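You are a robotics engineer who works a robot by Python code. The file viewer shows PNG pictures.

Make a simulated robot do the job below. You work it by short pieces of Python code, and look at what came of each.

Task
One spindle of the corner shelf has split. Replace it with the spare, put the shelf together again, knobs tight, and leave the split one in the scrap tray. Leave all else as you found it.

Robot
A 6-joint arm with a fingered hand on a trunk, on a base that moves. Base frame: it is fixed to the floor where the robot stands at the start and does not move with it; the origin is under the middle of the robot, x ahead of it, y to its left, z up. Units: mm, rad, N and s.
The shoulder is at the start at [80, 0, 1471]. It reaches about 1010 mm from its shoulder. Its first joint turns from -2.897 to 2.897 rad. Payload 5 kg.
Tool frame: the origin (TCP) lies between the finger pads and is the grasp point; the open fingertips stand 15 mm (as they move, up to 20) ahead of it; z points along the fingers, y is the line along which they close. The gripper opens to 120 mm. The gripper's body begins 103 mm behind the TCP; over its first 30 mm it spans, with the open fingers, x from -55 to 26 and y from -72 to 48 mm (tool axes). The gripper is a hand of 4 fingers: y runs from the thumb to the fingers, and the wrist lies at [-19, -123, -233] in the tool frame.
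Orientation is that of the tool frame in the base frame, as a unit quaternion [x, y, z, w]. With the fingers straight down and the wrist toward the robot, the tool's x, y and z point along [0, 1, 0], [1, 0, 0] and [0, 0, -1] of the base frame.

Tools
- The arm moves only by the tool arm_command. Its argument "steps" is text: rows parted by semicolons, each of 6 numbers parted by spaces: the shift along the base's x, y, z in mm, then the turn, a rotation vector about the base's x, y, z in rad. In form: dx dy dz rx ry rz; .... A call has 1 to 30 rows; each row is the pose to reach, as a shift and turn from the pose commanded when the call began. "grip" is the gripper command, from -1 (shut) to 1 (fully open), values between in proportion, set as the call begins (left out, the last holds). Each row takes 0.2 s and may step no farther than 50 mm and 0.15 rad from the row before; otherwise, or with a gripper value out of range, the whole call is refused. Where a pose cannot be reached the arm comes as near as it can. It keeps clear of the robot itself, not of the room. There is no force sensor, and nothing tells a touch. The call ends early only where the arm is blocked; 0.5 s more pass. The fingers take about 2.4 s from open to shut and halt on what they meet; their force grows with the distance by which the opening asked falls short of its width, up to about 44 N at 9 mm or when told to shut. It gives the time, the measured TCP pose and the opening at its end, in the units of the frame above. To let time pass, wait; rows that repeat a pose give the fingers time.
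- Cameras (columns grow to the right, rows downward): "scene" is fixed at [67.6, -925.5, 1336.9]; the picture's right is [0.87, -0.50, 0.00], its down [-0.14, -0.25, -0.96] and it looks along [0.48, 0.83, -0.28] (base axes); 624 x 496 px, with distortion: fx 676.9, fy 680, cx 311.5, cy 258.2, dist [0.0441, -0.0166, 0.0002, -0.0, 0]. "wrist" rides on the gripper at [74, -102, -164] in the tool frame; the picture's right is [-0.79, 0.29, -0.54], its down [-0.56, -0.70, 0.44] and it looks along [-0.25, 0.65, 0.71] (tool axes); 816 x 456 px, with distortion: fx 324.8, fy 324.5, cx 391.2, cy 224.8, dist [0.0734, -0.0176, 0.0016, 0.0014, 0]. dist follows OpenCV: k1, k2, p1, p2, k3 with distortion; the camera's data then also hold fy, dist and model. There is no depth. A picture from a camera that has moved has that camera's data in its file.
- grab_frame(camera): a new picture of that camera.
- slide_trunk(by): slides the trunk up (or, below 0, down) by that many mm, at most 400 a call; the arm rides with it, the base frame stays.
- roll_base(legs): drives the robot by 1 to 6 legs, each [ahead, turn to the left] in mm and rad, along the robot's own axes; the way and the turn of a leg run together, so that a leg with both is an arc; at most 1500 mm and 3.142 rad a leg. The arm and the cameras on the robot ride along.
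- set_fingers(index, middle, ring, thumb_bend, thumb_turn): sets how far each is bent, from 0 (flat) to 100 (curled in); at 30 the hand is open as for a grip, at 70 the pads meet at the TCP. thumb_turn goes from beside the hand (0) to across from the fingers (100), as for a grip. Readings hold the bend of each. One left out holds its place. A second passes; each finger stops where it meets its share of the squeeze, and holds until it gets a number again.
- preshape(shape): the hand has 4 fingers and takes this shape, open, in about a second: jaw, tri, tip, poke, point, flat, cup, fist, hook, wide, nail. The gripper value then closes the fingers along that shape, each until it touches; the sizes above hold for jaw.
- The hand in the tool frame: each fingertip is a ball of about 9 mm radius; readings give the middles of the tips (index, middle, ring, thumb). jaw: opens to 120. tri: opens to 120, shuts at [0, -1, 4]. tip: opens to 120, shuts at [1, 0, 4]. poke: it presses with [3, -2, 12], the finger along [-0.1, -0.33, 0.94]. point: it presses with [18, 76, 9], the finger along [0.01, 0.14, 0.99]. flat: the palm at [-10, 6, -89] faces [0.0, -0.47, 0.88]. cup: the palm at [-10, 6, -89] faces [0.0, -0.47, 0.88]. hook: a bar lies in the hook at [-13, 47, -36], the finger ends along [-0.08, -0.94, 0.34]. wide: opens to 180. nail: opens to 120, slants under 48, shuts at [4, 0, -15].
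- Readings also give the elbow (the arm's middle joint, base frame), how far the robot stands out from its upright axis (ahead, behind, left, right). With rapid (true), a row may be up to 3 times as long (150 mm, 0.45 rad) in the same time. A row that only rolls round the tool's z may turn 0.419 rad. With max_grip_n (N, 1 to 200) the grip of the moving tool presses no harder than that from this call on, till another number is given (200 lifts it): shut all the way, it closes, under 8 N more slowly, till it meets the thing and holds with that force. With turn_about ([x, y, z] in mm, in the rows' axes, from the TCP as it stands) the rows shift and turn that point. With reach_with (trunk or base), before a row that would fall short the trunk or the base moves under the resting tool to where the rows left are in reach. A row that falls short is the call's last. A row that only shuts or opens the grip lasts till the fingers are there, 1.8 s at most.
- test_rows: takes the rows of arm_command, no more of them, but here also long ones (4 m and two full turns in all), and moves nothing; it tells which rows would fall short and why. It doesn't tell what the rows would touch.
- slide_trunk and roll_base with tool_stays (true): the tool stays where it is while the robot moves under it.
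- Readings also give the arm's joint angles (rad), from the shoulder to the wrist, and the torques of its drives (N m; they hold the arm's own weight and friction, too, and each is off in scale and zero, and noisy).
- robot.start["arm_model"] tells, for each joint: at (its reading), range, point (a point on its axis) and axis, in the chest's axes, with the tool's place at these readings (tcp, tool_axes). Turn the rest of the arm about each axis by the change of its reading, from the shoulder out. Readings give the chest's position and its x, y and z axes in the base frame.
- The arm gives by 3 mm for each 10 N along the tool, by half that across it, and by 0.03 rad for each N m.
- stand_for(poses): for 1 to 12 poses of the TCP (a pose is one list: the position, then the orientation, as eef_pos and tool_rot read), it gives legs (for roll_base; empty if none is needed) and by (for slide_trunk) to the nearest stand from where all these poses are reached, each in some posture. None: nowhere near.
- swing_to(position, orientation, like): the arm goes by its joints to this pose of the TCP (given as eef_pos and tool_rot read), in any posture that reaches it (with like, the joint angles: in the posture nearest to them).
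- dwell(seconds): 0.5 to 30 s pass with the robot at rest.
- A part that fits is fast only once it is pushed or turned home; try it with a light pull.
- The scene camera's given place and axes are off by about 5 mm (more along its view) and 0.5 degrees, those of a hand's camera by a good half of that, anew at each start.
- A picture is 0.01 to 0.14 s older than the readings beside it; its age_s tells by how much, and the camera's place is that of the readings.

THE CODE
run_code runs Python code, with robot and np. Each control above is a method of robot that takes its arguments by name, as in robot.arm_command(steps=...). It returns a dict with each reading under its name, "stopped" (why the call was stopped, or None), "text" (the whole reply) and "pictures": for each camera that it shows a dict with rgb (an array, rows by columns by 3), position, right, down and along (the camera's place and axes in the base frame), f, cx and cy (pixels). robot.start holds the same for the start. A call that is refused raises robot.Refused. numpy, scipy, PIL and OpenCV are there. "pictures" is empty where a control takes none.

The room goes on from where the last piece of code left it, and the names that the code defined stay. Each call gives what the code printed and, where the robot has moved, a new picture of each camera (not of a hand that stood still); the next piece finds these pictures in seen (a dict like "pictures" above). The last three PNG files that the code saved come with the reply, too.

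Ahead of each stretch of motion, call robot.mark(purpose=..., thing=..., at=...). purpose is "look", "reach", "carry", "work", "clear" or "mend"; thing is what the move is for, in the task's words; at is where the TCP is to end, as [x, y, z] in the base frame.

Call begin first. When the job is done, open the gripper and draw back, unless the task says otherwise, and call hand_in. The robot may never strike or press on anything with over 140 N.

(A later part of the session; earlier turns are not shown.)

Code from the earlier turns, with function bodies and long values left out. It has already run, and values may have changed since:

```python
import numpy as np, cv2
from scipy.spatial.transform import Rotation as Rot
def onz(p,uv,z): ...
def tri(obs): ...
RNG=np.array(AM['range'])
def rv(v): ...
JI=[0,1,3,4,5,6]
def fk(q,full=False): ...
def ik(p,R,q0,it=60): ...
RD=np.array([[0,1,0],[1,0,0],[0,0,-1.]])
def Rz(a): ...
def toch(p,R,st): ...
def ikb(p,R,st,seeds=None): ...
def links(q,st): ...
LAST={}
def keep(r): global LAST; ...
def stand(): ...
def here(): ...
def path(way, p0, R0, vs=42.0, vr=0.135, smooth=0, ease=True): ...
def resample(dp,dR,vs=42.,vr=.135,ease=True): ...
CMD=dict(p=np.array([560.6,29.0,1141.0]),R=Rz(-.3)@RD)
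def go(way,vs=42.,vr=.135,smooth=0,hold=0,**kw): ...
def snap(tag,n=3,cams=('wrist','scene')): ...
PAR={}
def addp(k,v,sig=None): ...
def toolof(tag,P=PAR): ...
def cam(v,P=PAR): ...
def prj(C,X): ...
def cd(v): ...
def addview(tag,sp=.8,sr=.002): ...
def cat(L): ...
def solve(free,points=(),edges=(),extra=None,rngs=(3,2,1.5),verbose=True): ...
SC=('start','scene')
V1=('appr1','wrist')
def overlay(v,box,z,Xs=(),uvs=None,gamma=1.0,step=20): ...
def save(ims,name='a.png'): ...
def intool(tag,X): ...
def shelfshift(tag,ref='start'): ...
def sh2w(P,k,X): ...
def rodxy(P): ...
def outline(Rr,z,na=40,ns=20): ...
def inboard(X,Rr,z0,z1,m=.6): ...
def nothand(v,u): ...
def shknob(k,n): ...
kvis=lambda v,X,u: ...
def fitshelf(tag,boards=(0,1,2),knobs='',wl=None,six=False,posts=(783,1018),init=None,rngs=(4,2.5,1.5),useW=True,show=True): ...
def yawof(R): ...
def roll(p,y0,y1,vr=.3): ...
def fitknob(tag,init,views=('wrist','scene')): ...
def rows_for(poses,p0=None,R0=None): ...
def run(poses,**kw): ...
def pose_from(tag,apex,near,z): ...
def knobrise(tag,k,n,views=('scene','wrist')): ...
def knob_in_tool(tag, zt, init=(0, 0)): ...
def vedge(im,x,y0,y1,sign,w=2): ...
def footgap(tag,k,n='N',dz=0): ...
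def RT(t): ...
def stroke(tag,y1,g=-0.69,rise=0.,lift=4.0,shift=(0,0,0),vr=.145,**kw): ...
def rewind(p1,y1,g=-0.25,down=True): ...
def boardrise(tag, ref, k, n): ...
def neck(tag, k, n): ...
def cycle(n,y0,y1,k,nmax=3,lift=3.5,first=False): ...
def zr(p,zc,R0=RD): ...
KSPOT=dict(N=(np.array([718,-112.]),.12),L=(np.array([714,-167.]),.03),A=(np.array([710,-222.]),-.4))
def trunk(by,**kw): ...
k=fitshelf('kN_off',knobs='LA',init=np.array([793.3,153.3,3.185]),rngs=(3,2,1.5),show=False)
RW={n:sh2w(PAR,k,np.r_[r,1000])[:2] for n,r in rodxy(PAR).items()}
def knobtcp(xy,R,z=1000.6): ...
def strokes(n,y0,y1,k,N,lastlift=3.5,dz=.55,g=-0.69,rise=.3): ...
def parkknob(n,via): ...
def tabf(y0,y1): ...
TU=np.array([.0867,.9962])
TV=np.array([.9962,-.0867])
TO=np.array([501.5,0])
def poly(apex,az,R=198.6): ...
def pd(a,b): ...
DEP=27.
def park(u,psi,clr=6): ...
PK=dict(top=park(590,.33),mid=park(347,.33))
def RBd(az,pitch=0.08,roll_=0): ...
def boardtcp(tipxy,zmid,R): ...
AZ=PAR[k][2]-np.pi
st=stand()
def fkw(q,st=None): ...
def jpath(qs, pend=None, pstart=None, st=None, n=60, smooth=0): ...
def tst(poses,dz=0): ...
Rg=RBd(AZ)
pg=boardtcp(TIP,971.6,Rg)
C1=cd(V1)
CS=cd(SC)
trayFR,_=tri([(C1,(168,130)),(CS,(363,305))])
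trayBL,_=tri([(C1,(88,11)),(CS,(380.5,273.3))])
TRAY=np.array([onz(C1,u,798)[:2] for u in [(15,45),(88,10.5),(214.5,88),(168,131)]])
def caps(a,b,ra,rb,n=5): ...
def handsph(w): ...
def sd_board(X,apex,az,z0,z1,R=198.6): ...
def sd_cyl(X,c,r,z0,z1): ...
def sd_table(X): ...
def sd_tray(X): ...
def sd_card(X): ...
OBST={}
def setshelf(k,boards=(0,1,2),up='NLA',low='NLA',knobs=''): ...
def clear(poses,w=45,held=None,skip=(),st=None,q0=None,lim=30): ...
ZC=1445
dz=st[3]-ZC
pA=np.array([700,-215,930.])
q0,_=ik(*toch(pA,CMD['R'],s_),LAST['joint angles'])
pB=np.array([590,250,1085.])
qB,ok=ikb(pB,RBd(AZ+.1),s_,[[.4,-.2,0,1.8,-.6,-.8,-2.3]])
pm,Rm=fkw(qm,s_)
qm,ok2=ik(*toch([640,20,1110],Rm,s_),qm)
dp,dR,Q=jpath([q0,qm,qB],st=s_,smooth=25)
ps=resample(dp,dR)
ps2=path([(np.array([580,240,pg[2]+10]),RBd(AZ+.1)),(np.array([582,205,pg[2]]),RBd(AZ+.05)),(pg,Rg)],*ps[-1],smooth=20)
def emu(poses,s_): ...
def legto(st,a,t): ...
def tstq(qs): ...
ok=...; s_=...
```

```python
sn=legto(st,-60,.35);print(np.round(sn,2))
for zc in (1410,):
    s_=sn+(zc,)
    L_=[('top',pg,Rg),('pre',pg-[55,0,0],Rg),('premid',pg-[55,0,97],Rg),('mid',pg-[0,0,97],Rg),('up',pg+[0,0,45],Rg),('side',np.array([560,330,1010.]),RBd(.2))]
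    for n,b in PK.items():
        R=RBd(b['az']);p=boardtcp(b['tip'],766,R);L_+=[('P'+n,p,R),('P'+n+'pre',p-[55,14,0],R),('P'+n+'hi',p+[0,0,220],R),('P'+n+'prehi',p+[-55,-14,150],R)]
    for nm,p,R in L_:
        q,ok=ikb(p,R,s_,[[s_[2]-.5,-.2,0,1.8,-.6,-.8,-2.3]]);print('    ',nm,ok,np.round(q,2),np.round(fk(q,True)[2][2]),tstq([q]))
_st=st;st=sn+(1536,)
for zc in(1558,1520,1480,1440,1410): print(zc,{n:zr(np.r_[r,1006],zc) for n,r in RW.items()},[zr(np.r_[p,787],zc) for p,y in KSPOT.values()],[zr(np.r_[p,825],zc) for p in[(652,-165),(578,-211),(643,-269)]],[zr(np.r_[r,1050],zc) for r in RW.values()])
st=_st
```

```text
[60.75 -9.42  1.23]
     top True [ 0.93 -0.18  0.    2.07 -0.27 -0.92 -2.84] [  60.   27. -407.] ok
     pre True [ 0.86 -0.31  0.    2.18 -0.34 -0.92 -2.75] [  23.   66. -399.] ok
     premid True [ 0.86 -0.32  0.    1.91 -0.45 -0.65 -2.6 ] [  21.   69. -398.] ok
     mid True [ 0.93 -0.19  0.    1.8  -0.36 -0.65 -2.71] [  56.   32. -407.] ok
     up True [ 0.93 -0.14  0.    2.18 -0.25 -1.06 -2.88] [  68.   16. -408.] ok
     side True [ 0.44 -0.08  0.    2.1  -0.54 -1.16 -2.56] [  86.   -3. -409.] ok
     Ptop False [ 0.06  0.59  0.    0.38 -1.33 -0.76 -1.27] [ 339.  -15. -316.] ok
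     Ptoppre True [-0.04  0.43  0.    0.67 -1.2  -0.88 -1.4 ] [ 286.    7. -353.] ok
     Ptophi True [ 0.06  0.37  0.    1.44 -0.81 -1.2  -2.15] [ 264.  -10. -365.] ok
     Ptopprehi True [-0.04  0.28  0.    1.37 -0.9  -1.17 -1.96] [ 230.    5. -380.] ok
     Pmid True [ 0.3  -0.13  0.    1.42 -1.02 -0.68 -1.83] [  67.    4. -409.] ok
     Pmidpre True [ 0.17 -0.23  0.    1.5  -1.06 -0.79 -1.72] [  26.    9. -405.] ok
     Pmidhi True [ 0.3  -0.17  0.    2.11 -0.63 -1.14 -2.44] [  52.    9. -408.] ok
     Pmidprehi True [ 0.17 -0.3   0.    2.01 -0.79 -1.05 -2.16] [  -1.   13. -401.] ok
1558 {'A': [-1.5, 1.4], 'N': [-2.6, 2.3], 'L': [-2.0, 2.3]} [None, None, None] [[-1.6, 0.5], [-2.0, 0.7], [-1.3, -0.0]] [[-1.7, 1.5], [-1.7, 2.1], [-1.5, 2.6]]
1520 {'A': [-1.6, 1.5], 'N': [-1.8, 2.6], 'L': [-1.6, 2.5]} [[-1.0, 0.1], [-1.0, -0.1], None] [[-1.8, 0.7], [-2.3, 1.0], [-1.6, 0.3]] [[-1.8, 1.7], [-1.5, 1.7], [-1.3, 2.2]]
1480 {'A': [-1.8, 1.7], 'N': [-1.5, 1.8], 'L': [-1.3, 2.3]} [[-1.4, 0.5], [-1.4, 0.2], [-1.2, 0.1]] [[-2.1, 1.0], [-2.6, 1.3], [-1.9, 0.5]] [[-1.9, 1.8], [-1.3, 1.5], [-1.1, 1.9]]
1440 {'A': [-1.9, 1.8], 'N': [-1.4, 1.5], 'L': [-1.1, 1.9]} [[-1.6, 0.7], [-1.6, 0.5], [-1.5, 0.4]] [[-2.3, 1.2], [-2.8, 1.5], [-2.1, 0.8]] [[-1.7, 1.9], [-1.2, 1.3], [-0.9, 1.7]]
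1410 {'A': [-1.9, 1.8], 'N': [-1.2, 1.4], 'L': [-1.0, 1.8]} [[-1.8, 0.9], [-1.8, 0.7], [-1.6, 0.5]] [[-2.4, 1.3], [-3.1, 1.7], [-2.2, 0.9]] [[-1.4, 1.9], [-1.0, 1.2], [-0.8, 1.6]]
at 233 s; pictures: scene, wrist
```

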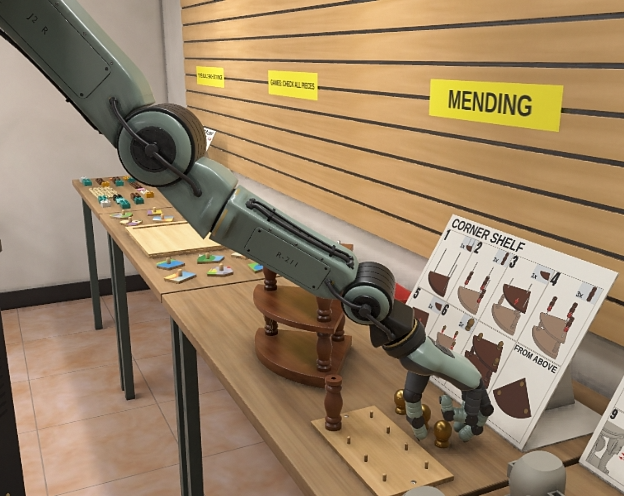

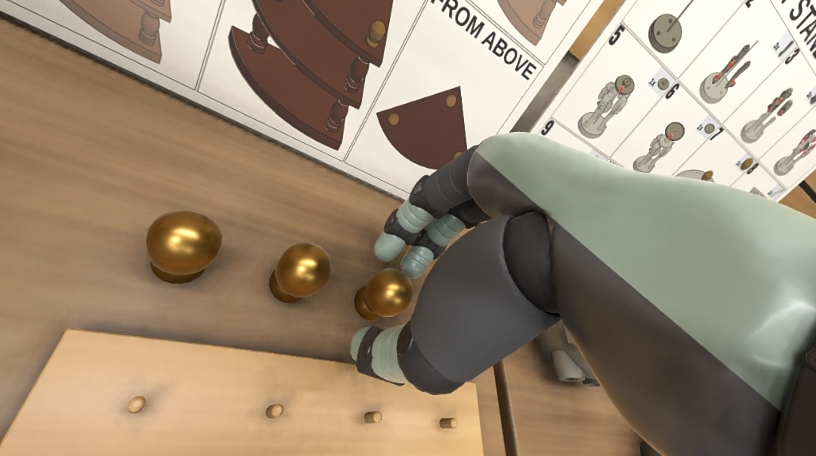

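```python
def rollbase(legs,**kw):
    a=stand();r=keep(robot.roll_base(legs=legs,**kw));b=stand()
    if not kw.get('tool_stays'):
        M=Rz(b[2]-a[2]);CMD['p']=M@(CMD['p']-[a[0],a[1],0])+[b[0],b[1],0];CMD['R']=M@CMD['R']
    p,R=here();print('base',r['stopped'],np.round(b,3),p,p-CMD['p'],Rot.from_matrix(R@CMD['R'].T).as_rotvec())
r=go([(CMD['p']+[0,0,60],CMD['R']),(np.array([680,-215,1100.]),Rz(-.5)@RD)],smooth=30)
robot.mark(purpose='reach',thing='top board',at=pg.round().tolist())
rollbase([[-60,.35]])
trunk(1385-stand()[3],tool_stays=True);o=snap('stand2');addview('stand2',1.);print(LAST['text'][:0],LAST['joint angles'],stand())
```

```text
t 235.1 pos [ 681.4 -214.9 1099.5] err [ 1.4  0.1 -0.5] [-0.006 -0.001 -0.   ] w 45.3 bend [55.0, 55.0, 95.0, 55.0, 100.0] zc 1536.8
base None [  61.5    -10.6      1.237 1536.9  ] [ 705.9  -42.1 1098.3] [ 1.841  3.671 -1.7  ] [-0.005 -0.004 -0.001]
trunk None [705.1, -43.0, 1099.2] [61.4, -10.5, 1383.8] [ 1.041  2.771 -0.8  ]
 [1.456, 0.641, 0.0, 1.873, 0.044, -1.866, -0.049] (61.4, -10.5, np.float64(1.2359855744886672), 1383.8)
at 240 s; pictures: scene, wrist
```

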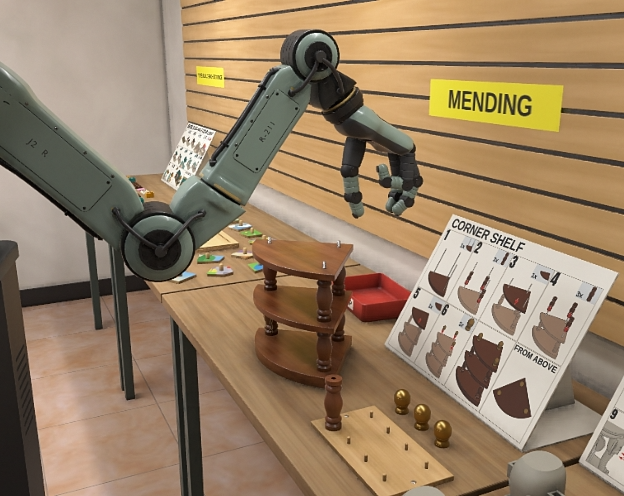

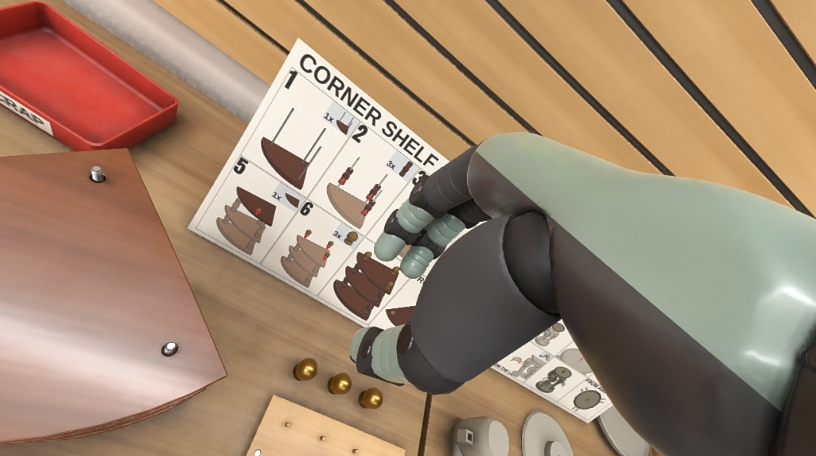

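```python
addview('stand2',4.,.004)
k2=fitshelf('stand2',init=PAR[k][:3],rngs=(3,2,1.5),posts=(783,966));
print(PAR[k])
st=stand();q0=np.array(LAST['joint angles'])
CMD['p']=CMD['p']+[.5,1.5,0]
AZ=PAR[k2][2]-np.pi;TIP=sh2w(PAR,k2,[198.6-DEP,0,0])[:2];Rg=RBd(AZ);pg=boardtcp(TIP,971.6,Rg);ppre=pg-55*np.array([np.cos(AZ),np.sin(AZ),0])+[0,8,0]
SEEDB=[[st[2]-.4,-.2,0,1.9,-.5,-.9,-2.6]]
qp,ok=ikb(ppre,Rg,st,SEEDB);qm=q0*.4+qp*.6;pm,Rm=fkw(qm);print(pm);qm,ok=ik(*toch([575,50,1060],Rm,st),qm)
def jmove(qs,pend,Rend,smooth=25,vs=42.,vr=.135):
    dp,dR,Q=jpath(qs,smooth=smooth);n=len(dp);e0=CMD['p']-dp[0];e1=pend-dp[-1]
    w0=Rot.from_matrix(CMD['R']@dR[0].T).as_rotvec();w1=Rot.from_matrix(Rend@dR[-1].T).as_rotvec()
    dp=[p+e0+(e1-e0)*i/(n-1) for i,p in enumerate(dp)];dR=[rv(w0+(w1-w0)*i/(n-1))@R for i,R in enumerate(dR)]
    return resample(dp,dR,vs,vr)
ps=jmove([q0,qm,qp],ppre,Rg);setshelf(k2);Q=clear(ps,50,lim=60);print(tst(ps));print(np.round([p for p,R in ps[::3]]))
```

```text
sh_stand2 [793.663 153.776   3.18 ] +- [0.159 0.314 0.002]
v_stand2 [ 0.134  0.872  2.075 -0.002  0.005  0.005] +- [0.518 0.52  0.715 0.003 0.002 0.002]
edge [(280, 0.19), (64, 0.29)]
{'A': [759.4, 152.5], 'N': [664.4, 49.9], 'L': [656.8, 247.4]}
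[793.504 154.153   3.186]
[642.965  55.249 967.819]
rows 26 bad 0 margin [1.42 0.87 0.2  2.5  0.14 0.26] min|q6| 1.01 maxdq 0.11
{'sh_b1': (46, 25, [11, 47, -9]), 'sh_b2': (-5, 21, [-11, 34, 5]), 'sh_rodN': (37, 9, [11, 34, 5]), 'sh_upN': (54, 10, [11, 34, 5])}
every row is in reach
[[ 700.  -39. 1095.]
 [ 674.  -14. 1070.]
 [ 648.    6. 1055.]
 [ 621.   23. 1048.]
 [ 601.   39. 1045.]
 [ 589.   57. 1040.]
 [ 585.   81. 1027.]
 [ 582.  111. 1002.]
 [ 567.  147.  975.]]
at 240 s; pictures: scene, wrist, a.png
```

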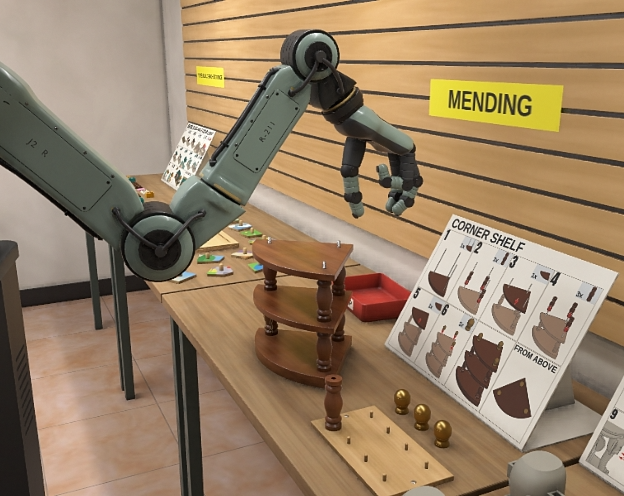

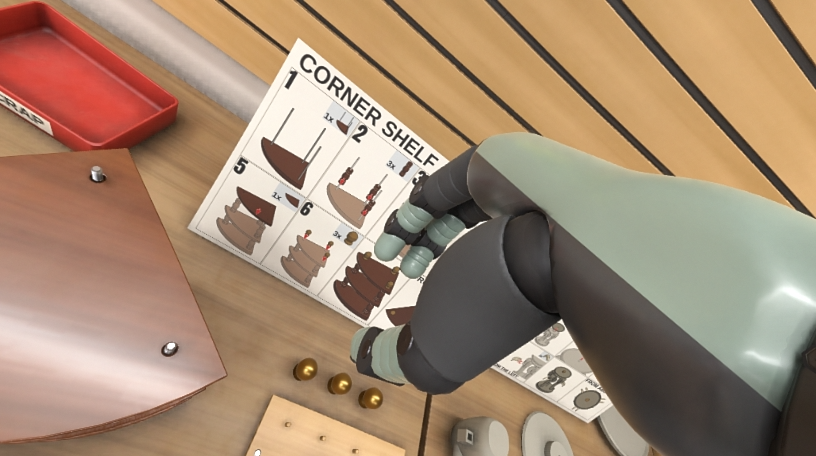

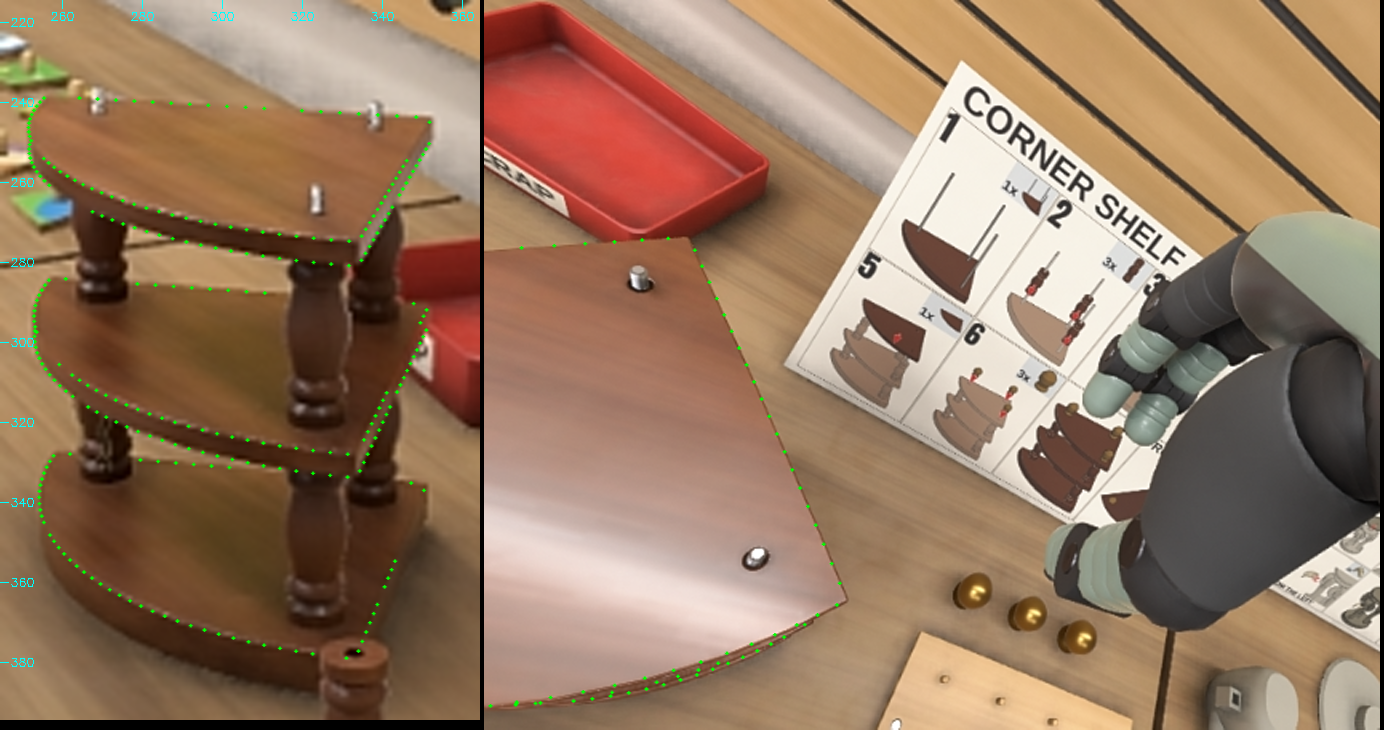

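```python
qh,ok=ikb(ppre+[-4,0,55],Rg,st,SEEDB);qm=q0*.45+qh*.55;pm,Rm=fkw(qm);qm,ok=ik(*toch([600,55,1080],Rm,st),qm)
ps=jmove([q0,qm,qh,qp],ppre,Rg,smooth=18,vr=.145);Q=clear(ps,50,lim=60);print(tst(ps))
mind=min(min(f_(p+handsph(50)[:,:3]@R.T).__sub__(handsph(50)[:,3]).min() for f_ in OBST.values()) for p,R in ps);print(mind)
if mind>12:
    r=run(ps,grip=-0.3);o=snap('tb_pre');addview('tb_pre',1.);print(r['text'])
    save([overlay(('tb_pre','scene'),(170,190,360,320),6)])
```

```text
rows 25 bad 0 margin [1.42 0.87 0.19 2.5  0.14 0.23] min|q6| 1.01 maxdq 0.12
{'sh_b1': (46, 24, [11, 47, -9]), 'sh_b2': (15, 20, [-11, 47, -9]), 'sh_rodN': (54, 8, [11, 34, 5])}
every row is in reach
15.426755181866383
t 245.2 pos [564.5 152.4 968.5] err [ 1.7 -0.5 -2. ] [-0.001  0.002 -0.002] w 42.7 bend [56.0, 56.0, 95.0, 56.0, 100.0] zc 1383.8
time: 245.2
eef_pos: [564.5, 152.4, 968.5]
tool_rot: [-0.489, 0.471, -0.51, 0.528]
width: 42.7
shape: tri
bend: [56.0, 56.0, 95.0, 56.0, 100.0]
fingertips: [[10.8, 30.1, 5.2], [-12.9, 30.1, 4.1], [-33.6, -7.3, -65.8], [0.0, -30.6, 4.3]]
joint angles: [0.838, -0.276, 0.0, 2.232, -0.36, -1.016, -2.747]
joint torques: [1.04, 8.15, -0.49, 8.85, -0.52, 1.94, -0.18]
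elbow: [19.3, 37.6, 981.6]
joints allow a turn about the tool's z of: [1.047, -1.396]
trunk travel left (down, up): [-664.0, 176.0]
robot x, y, heading: [58.9, -10.3, 1.236]
stands out: [359.0, 296.0, 338.0, 448.0]
chest position: [61.1, -10.5, 1383.8]
chest axes: [[0.3286, 0.9445, 0.0], [-0.9445, 0.3286, 0.0001], [0.0, 0.0, 1.0]]
at 245 s; pictures: scene, wrist, a.png
```

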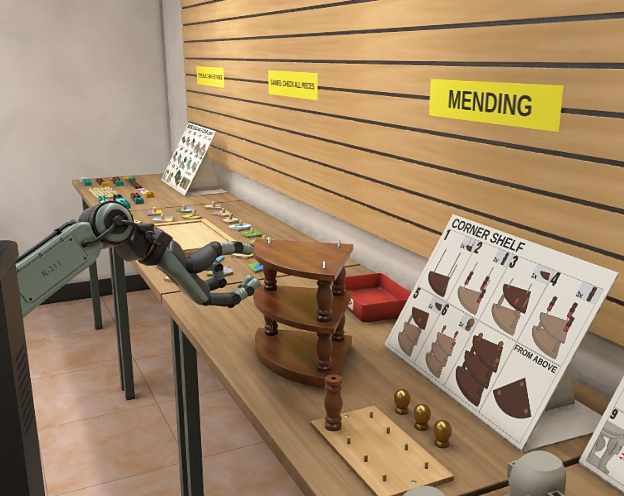

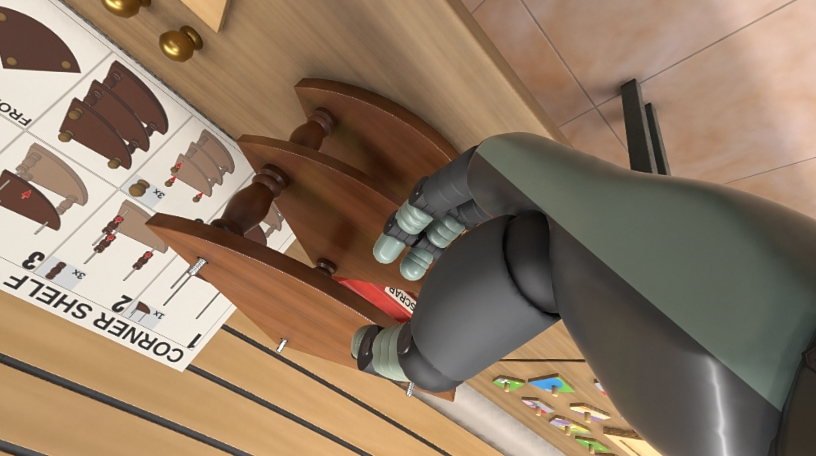

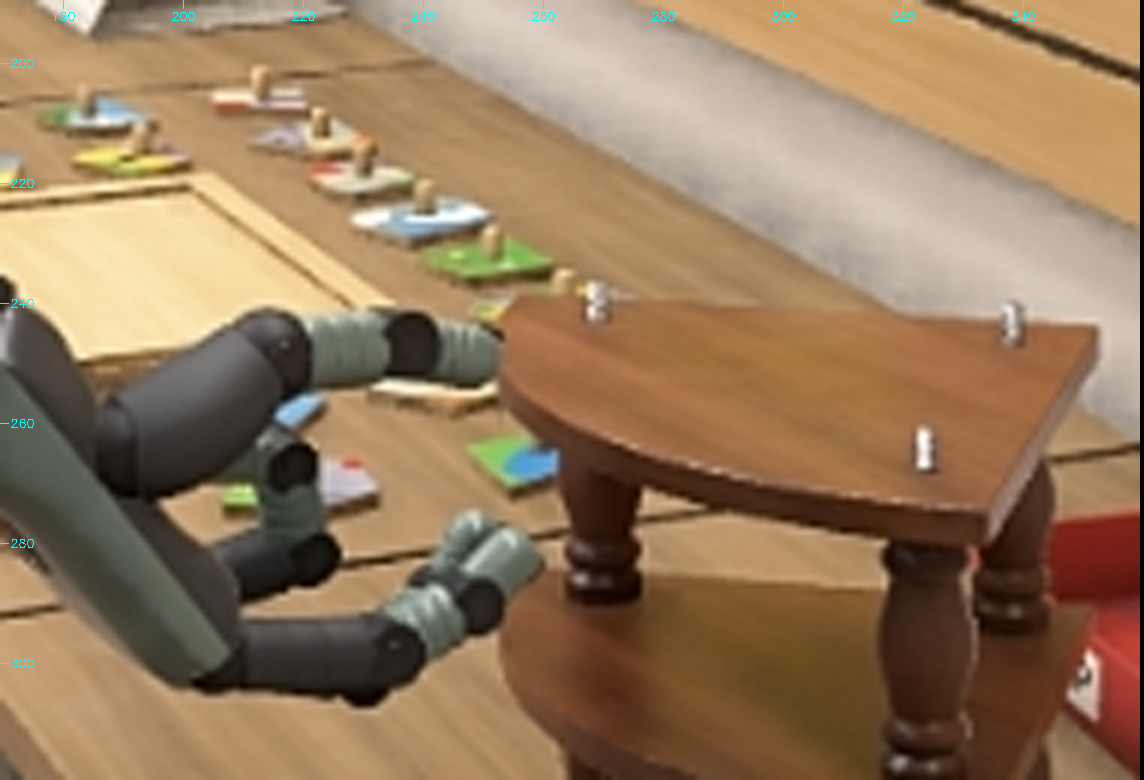

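```python
k3=fitshelf('tb_pre',init=PAR[k2][:3],rngs=(3,2,1.5),posts=(783,966),wl=[2,3,4,5,6],show=False);print(PAR[k3],toolof('tb_pre')[0]-CMD['p'],PAR['v_tb_pre'])
OFFB=np.array([1.,.3,-1.5])
r=go([(pg-OFFB,Rg)],vs=22);o=snap('tb_in');addview('tb_in',1.)
r=run([(CMD['p'],CMD['R'])],grip=-0.97);o=snap('tb_grip');addview('tb_grip',1.);print(r['fingertips'],r['joint torques'])
TB=dict(cmd=(CMD['p'].copy(),CMD['R'].copy()))
save([overlay((t,'scene'),(220,225,360,305),5) for t in('tb_in','tb_grip')])
```

```text
{'A': [759.6, 152.8], 'N': [664.8, 50.1], 'L': [656.9, 247.6]}
[793.852 154.141   3.182] [ 1.541  0.989 -1.52 ] [ 0.783 -1.05   1.626 -0.     0.001 -0.001]
t 246.3 pos [618.8 145.9 970.9] err [ 2.  -0.8 -1.1] [-0.001  0.005  0.007] w 42.7 bend [56.0, 56.0, 95.0, 56.0, 100.0] zc 1383.8
t 248.4 pos [618.4 145.8 970.5] err [ 1.6 -0.9 -1.5] [-0.001  0.005  0.005] w 4.4 bend [68.0, 69.0, 97.0, 67.0, 100.0] zc 1383.8
[[11.8, 10.8, 4.9], [-10.8, 10.5, 4.0], [-32.4, -8.1, -70.4], [-0.1, -13.3, 3.4]] [0.54, 12.18, 0.92, 9.61, -0.46, 2.33, -0.07]
at 248 s; pictures: scene, wrist, a.png
```

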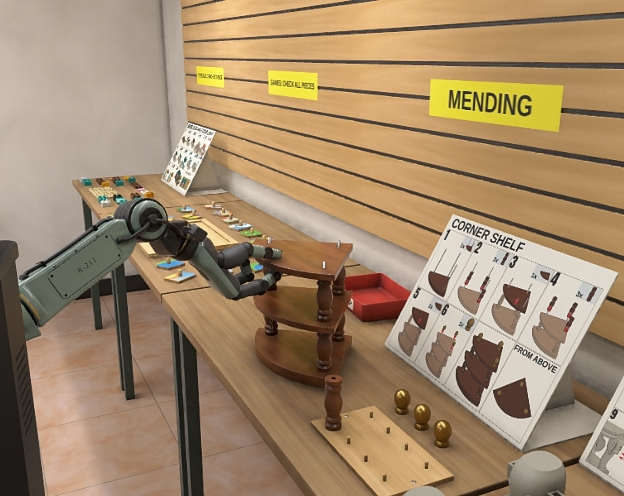

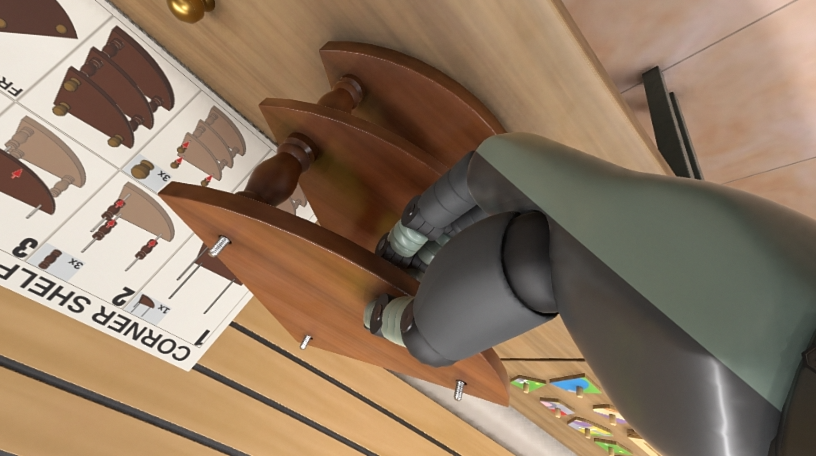

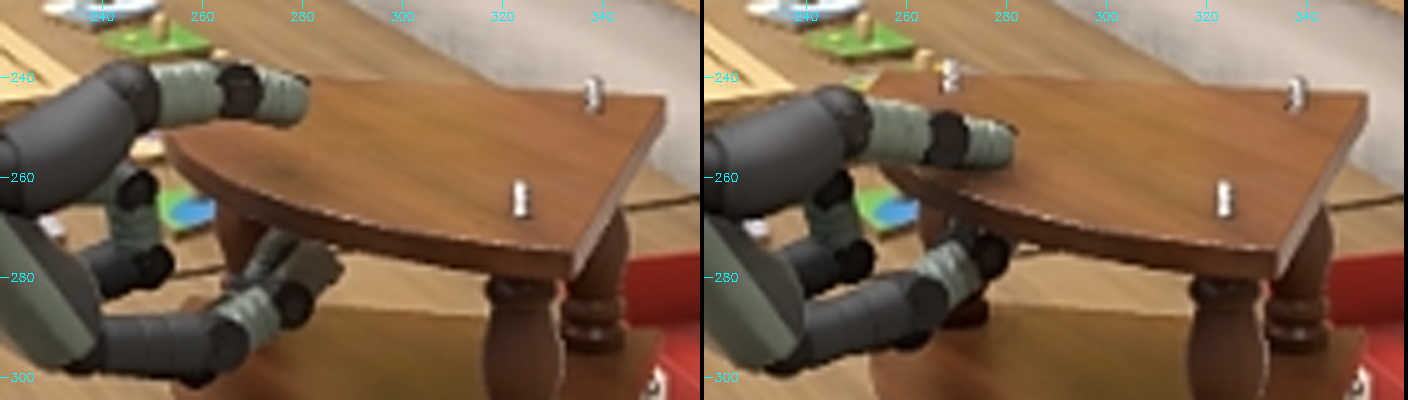

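```python
TH=10.9
def bpose(P,k):
    # board: centre of the pinch line on its top face (x,y,z), yaw, tilt about board x (roll) and y (pitch)
    v=P[k];R=Rz(v[3])@rv([v[4],v[5],0]);return v[:3]-R@np.array([119.,0,0]),R
def b2w(P,k,X): o,R=bpose(P,k);return o+np.array(X,float)@R.T
def boardvis(k,extra=None):
    def f(v,X,u):
        o=cam(v)[0];d=o-X;d/=np.linalg.norm(d,axis=1)[:,None];S=X[:,None]+d[:,None]*np.arange(1.5,300,1.5)[None,:,None]
        oo,R=bpose(PAR,k);hid=inboard((S-oo)@R,PAR['shd'][0],-TH,0,.4).any(1);ok=~hid&nothand(v,u)
        return ok if extra is None else ok&extra(v,X,u)
    return f
def boardf(k,lv=(0,-TH),na=60,ns=30):
    def f(P,o):
        X,T=cat([outline(P['shd'][0],z,na,ns) for z in lv]);oo,R=bpose(P,k);return oo+X@R.T,T@R.T
    return f
def bfrom(k_sh,z): return np.r_[sh2w(PAR,k_sh,[119,0,z]),PAR[k_sh][2],0,0]
def fitboard(tag,init,views=('scene','wrist'),rngs=(4,2.5,1.5),show=True,pts=(),freeview=True,box=None):
    k='b_'+tag;addp(k,init,[8,8,8,.05,.08,.1])
    if 'v_'+tag not in PAR: addview(tag,1.)
    E=[dict(v=(tag,c),f=boardf(k),vis=boardvis(k),s=.6 if c=='scene' else .7,thr=4,k=1 if c=='scene' else 1.7) for c in views]
    M=solve([k]+(['v_'+tag] if freeview and len(views)>1 else []),pts,E,rngs=rngs,verbose=False)
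    oo,R=bpose(PAR,k);tp,tR=toolof(tag);H={n:b2w(PAR,k,np.r_[r,-TH]) for n,r in rodxy(PAR).items()}
    print(tag,'board',PAR[k],'view',PAR['v_'+tag][:3]);print('  holes(bottom)',{n:np.round(h,1).tolist() for n,h in H.items()});print('  in tool',{n:np.round(intool(tag,h),1).tolist() for n,h in H.items()})
    if show:
        ims=[]
        for e,m in zip(E,M):
            X=e['f'](PAR,0)[0];U=prj(cam(e['v']),X);c=e['v'][1];x0,y0=U.min(0)-15;x1,y1=U.max(0)+15
            if c=='wrist': x0,y0,x1,y1=max(x0,0),max(y0,0),min(x1,816),min(y1,456)
            ims.append(overlay(e['v'],(x0,y0,x1,y1),min(700/(x1-x0),600/(y1-y0)),[X[m[2]],np.array([b2w(PAR,k,np.r_[r,0]) for r in rodxy(PAR).values()])]))
        save(ims)
    return k
fitboard('tb_grip',bfrom(k3,977),show=False)
robot.mark(purpose='carry',thing='top board',at=np.r_[PK['top']['tip'],766].round().tolist())
r=go([(CMD['p']+[0,0,7],CMD['R'])],vs=4);o=snap('tb_l1');print(r['fingertips'],shelfshift('tb_l1','tb_grip'))
kb=fitboard('tb_l1',PAR['b_tb_grip']+[0,0,5,0,0,0])
```

```text
tb_grip board [675.758 150.962 976.831   3.188  -0.002   0.01 ] view [ 1.152 -0.589  0.331]
  holes(bottom) {'A': [760.5, 154.9, 966.8], 'N': [666.4, 51.6, 965.6], 'L': [657.1, 249.0, 965.9]}
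  in tool {'A': [-0.7, 13.4, 140.8], 'N': [98.5, 7.4, 42.4], 'L': [-99.2, 6.9, 41.7]}
t 249.5 pos [618.3 148.6 976.4] err [ 1.5  1.9 -2.6] [-0.002  0.008  0.004] w 2.4 bend [68.0, 69.0, 100.0, 67.0, 100.0] zc 1383.8
[[11.2, 9.8, 5.0], [-10.8, 10.5, 4.0], [-34.1, -4.2, -78.0], [-0.1, -13.3, 3.4]] [[0.0, -0.0], [0.1, -0.1], [-0.0, -0.0], [-0.1, -0.1], [0.0, -0.0]]
tb_l1 board [676.629 149.908 983.205   3.21    0.026   0.003] view [ 1.302 -0.218  1.914]
  holes(bottom) {'A': [761.2, 155.5, 972.5], 'N': [669.4, 50.1, 974.8], 'L': [655.8, 247.2, 969.7]}
  in tool {'A': [-0.3, 14.9, 142.0], 'N': [100.9, 6.1, 46.0], 'L': [-96.6, 10.1, 40.8]}
at 249 s; pictures: scene, wrist, a.png
```

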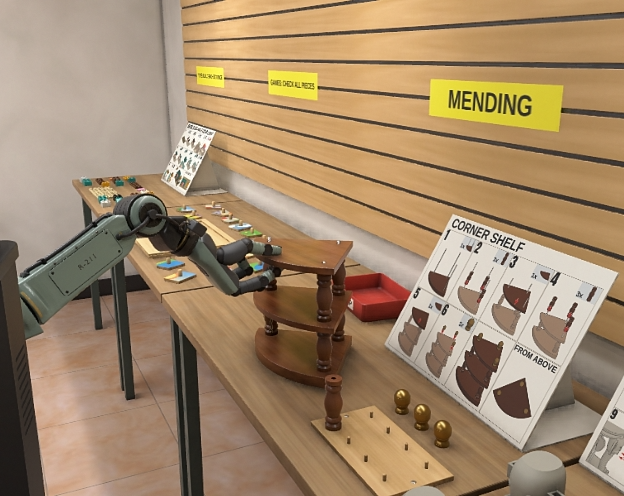

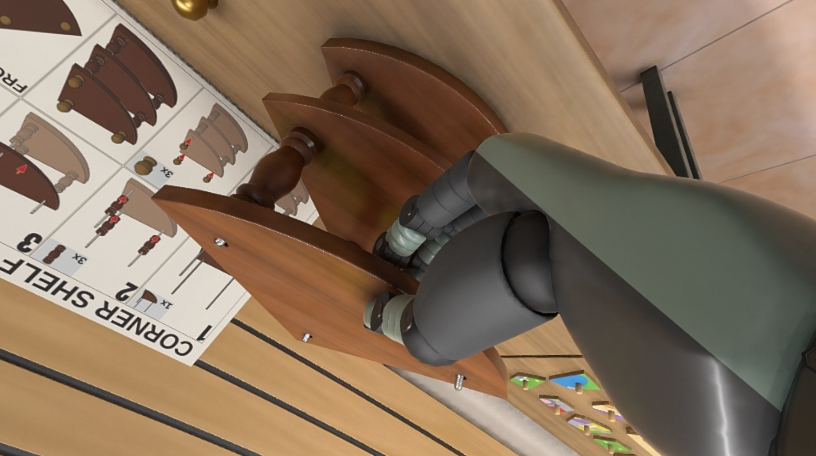

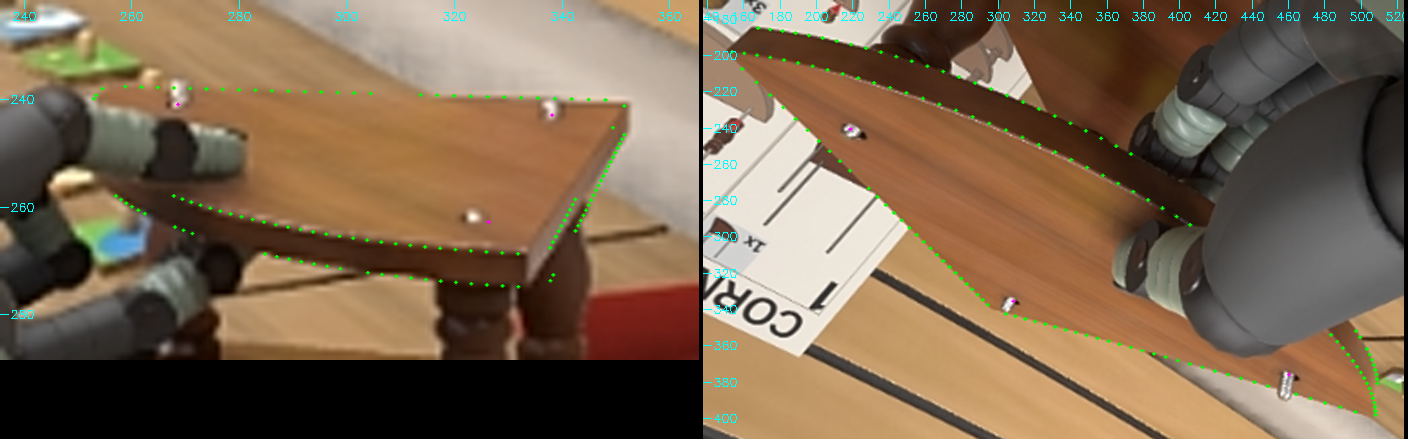

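```python
r=go([(CMD['p']+[0,0,25],CMD['R'])],vs=6);o=snap('tb_l2',n=5);print(r['fingertips'],shelfshift('tb_l2','tb_grip'))
kb=fitboard('tb_l2',PAR['b_tb_l1']+[0,0,25,-.02,0,0])
save([overlay(('tb_l2','scene'),(245,210,365,290),6,step=10)],'b.png')
save([overlay(('tb_l2','wrist'),(140,170,520,410),3.5,step=20)],'c.png')
```

```text
t 250.9 pos [ 617.4  148.3 1001.5] err [ 0.6  1.6 -2.5] [0.002 0.002 0.006] w 2.4 bend [68.0, 69.0, 100.0, 67.0, 100.0] zc 1383.8
[[11.2, 9.8, 5.0], [-10.8, 10.5, 4.0], [-34.1, -4.2, -78.0], [-0.1, -13.3, 3.4]] [[0.1, -0.1], [0.1, -0.1], [-0.1, -0.1], [0.0, -0.0], [0.0, -0.0]]
tb_l2 board [ 674.745  152.454 1008.316    3.19     0.032    0.006] view [ 1.512 -1.057  0.152]
  holes(bottom) {'A': [759.5, 156.2, 997.9], 'N': [665.5, 52.8, 1000.5], 'L': [655.9, 250.1, 994.1]}
  in tool {'A': [-0.7, 14.6, 141.1], 'N': [98.6, 4.5, 43.2], 'L': [-98.9, 11.0, 41.7]}
at 251 s; pictures: scene, wrist, a.png, b.png, c.png
```

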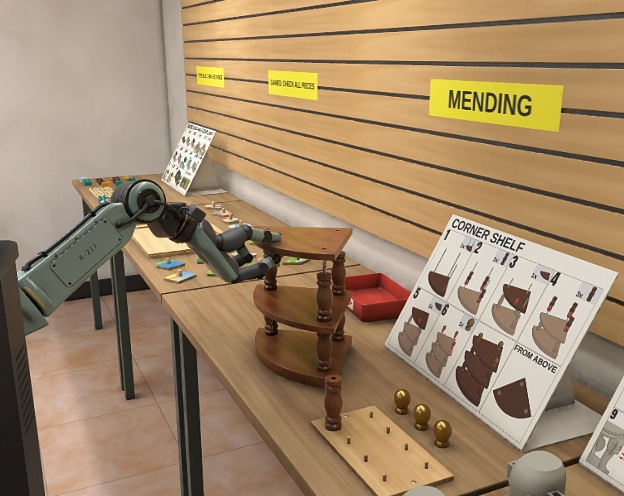

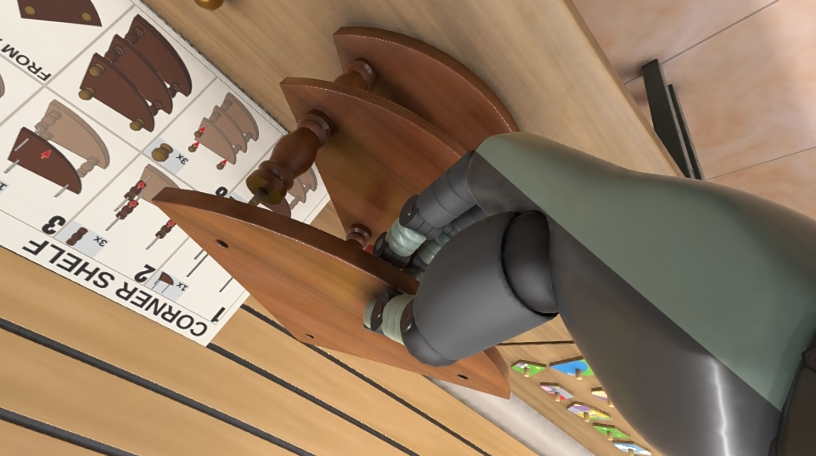

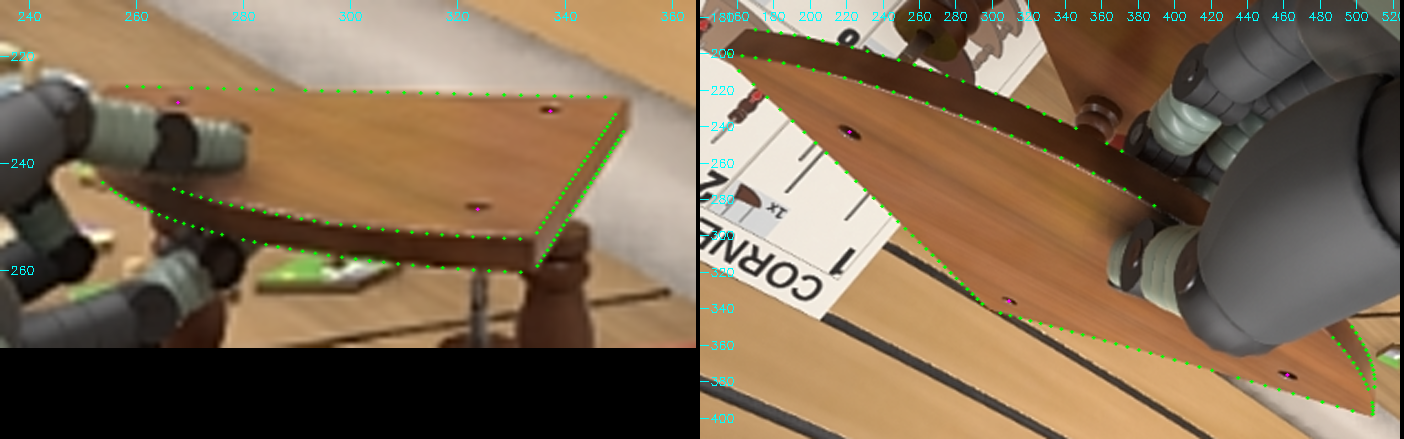

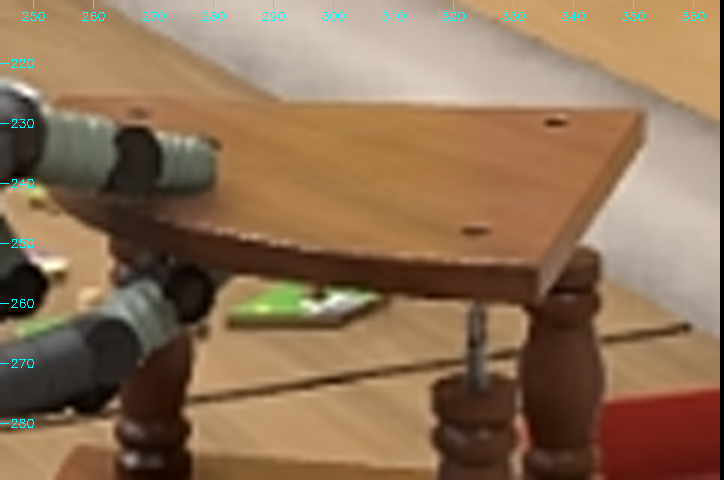

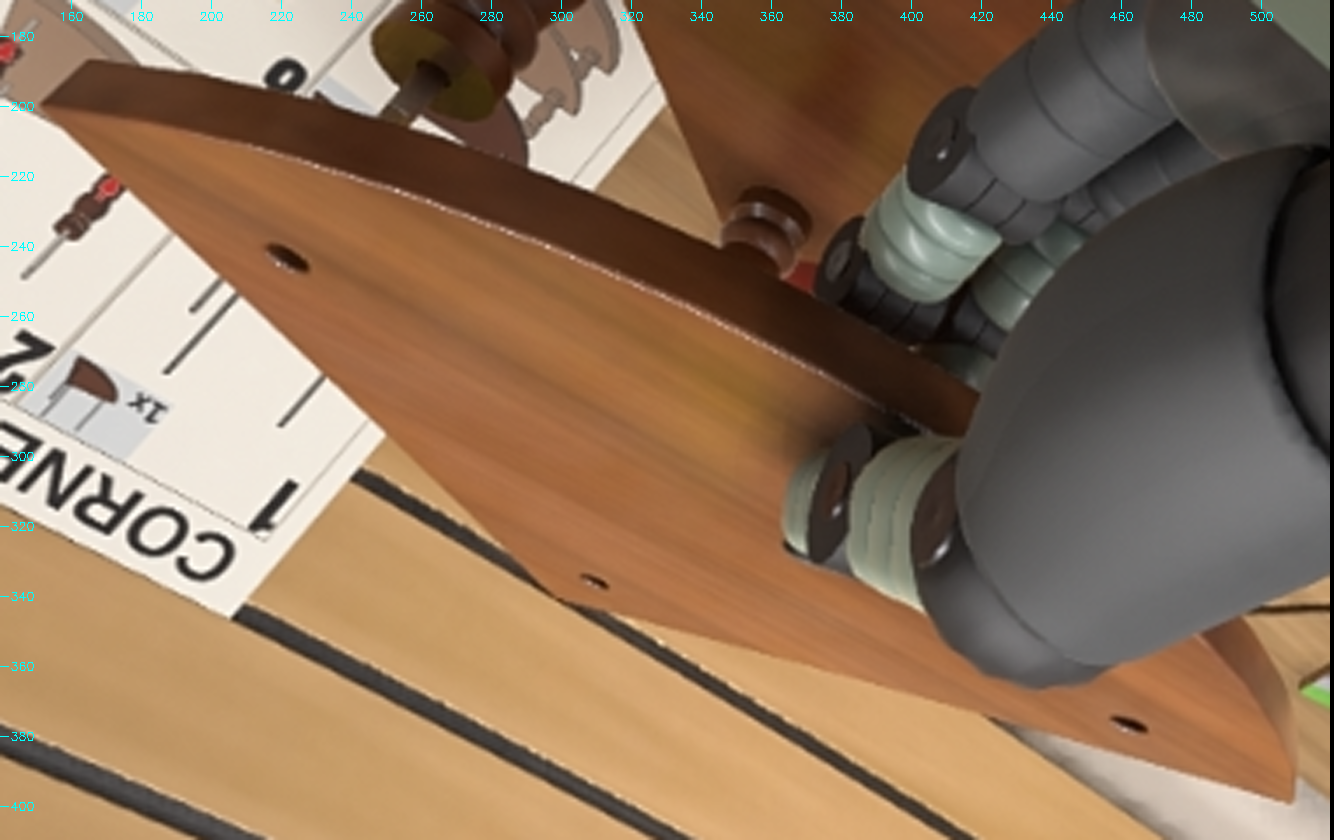

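```python
def heldboard(tag,kb):
    t=np.linspace(-np.pi/4,np.pi/4,14);Rr=193;P_=np.vstack([np.c_[Rr*np.cos(t),Rr*np.sin(t)],np.linspace([8,0],[137,133],9),np.linspace([8,0],[137,-133],9),[[60,0],[100,0],[140,0],[100,50],[100,-50],[140,60],[140,-60]]])
    return np.c_[intool(tag,b2w(PAR,kb,np.c_[P_,np.full(len(P_),-TH/2)])),np.full(len(P_),TH/2)]
HB=heldboard('tb_l2',kb);setshelf(k3,boards=(0,1))
b=PK['top'];Rp=RBd(b['az'],.08,.03);pp=np.r_[b['tip'],766.0]-Rp@np.array([0,-.7,4.5])*[1,1,0]-OFFB*[1,1,0]
ps=[(CMD['p']+[0,0,8],CMD['R'])]
ps+=path([(np.array([612,165,1022.]),RBd(AZ)),(np.array([560,400,1015.]),RBd(.18)),(np.r_[pp[:2]+[-4,-10],900],Rp),(pp+[0,0,60],Rp),(pp+[0,0,15],Rp)],*ps[-1],vs=30,smooth=40)
Q=clear(ps,6,held=HB,lim=40);print(tst(ps))
r=run(ps);o=snap('tb_over');print(r['fingertips'])
oo,R_=bpose(PAR,kb)
def carryinit(tag0,kb,tag1):
    p0,R0=toolof(tag0);p1,R1=toolof(tag1);M=R1@R0.T;v=PAR[kb];R=M@bpose(PAR,kb)[1];yaw=np.arctan2(R[1,0],R[0,0])%(2*np.pi);w=Rot.from_matrix(Rz(-yaw)@R).as_rotvec()
    return np.r_[p1+M@(v[:3]-p0),yaw,w[:2]]
kb2=fitboard('tb_over',carryinit('tb_l2',kb,'tb_over'),rngs=(3,2,1.5))
save([overlay(('tb_over','scene'),(110,240,290,350),5),overlay(('tb_over','wrist'),(250,100,520,330),2.5,[tabf(400,660)(PAR,0)[0]])],'b.png')
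```

```text
rows 22 bad 0 margin [1.94 1.03 0.32 1.75 0.71 0.12] min|q6| 0.84 maxdq 0.15
{'table': (8, 21, [11, 12, 5]), 'sh_rodA': (24, 0, [-18, 10, 151]), 'sh_rodN': (28, 0, [116, -1, 56]), 'sh_rodL': (22, 0, [-117, 7, 54]), 'sh_upL': (38, 0, [-117, 7, 54])}
every row is in reach
t 255.8 pos [528.1 588.4 778.4] err [-0.3  0.3 -2.6] [ 0.001 -0.     0.   ] w 2.2 bend [68.0, 69.0, 100.0, 67.0, 100.0] zc 1383.8
[[11.2, 9.8, 5.0], [-10.2, 11.5, 4.5], [-34.1, -4.2, -78.0], [0.4, -13.9, 3.7]]
tb_over board [584.63  602.216 785.233   3.386   0.017   0.006] view [ 0.201 -0.047  0.123]
  holes(bottom) {'A': [667.0, 622.6, 774.8], 'N': [594.9, 502.8, 775.9], 'L': [547.1, 694.5, 772.6]}
  in tool {'A': [0.3, 14.9, 141.2], 'N': [99.1, 2.9, 43.0], 'L': [-98.3, 12.4, 42.2]}
at 256 s; pictures: scene, wrist, a.png, b.png
```

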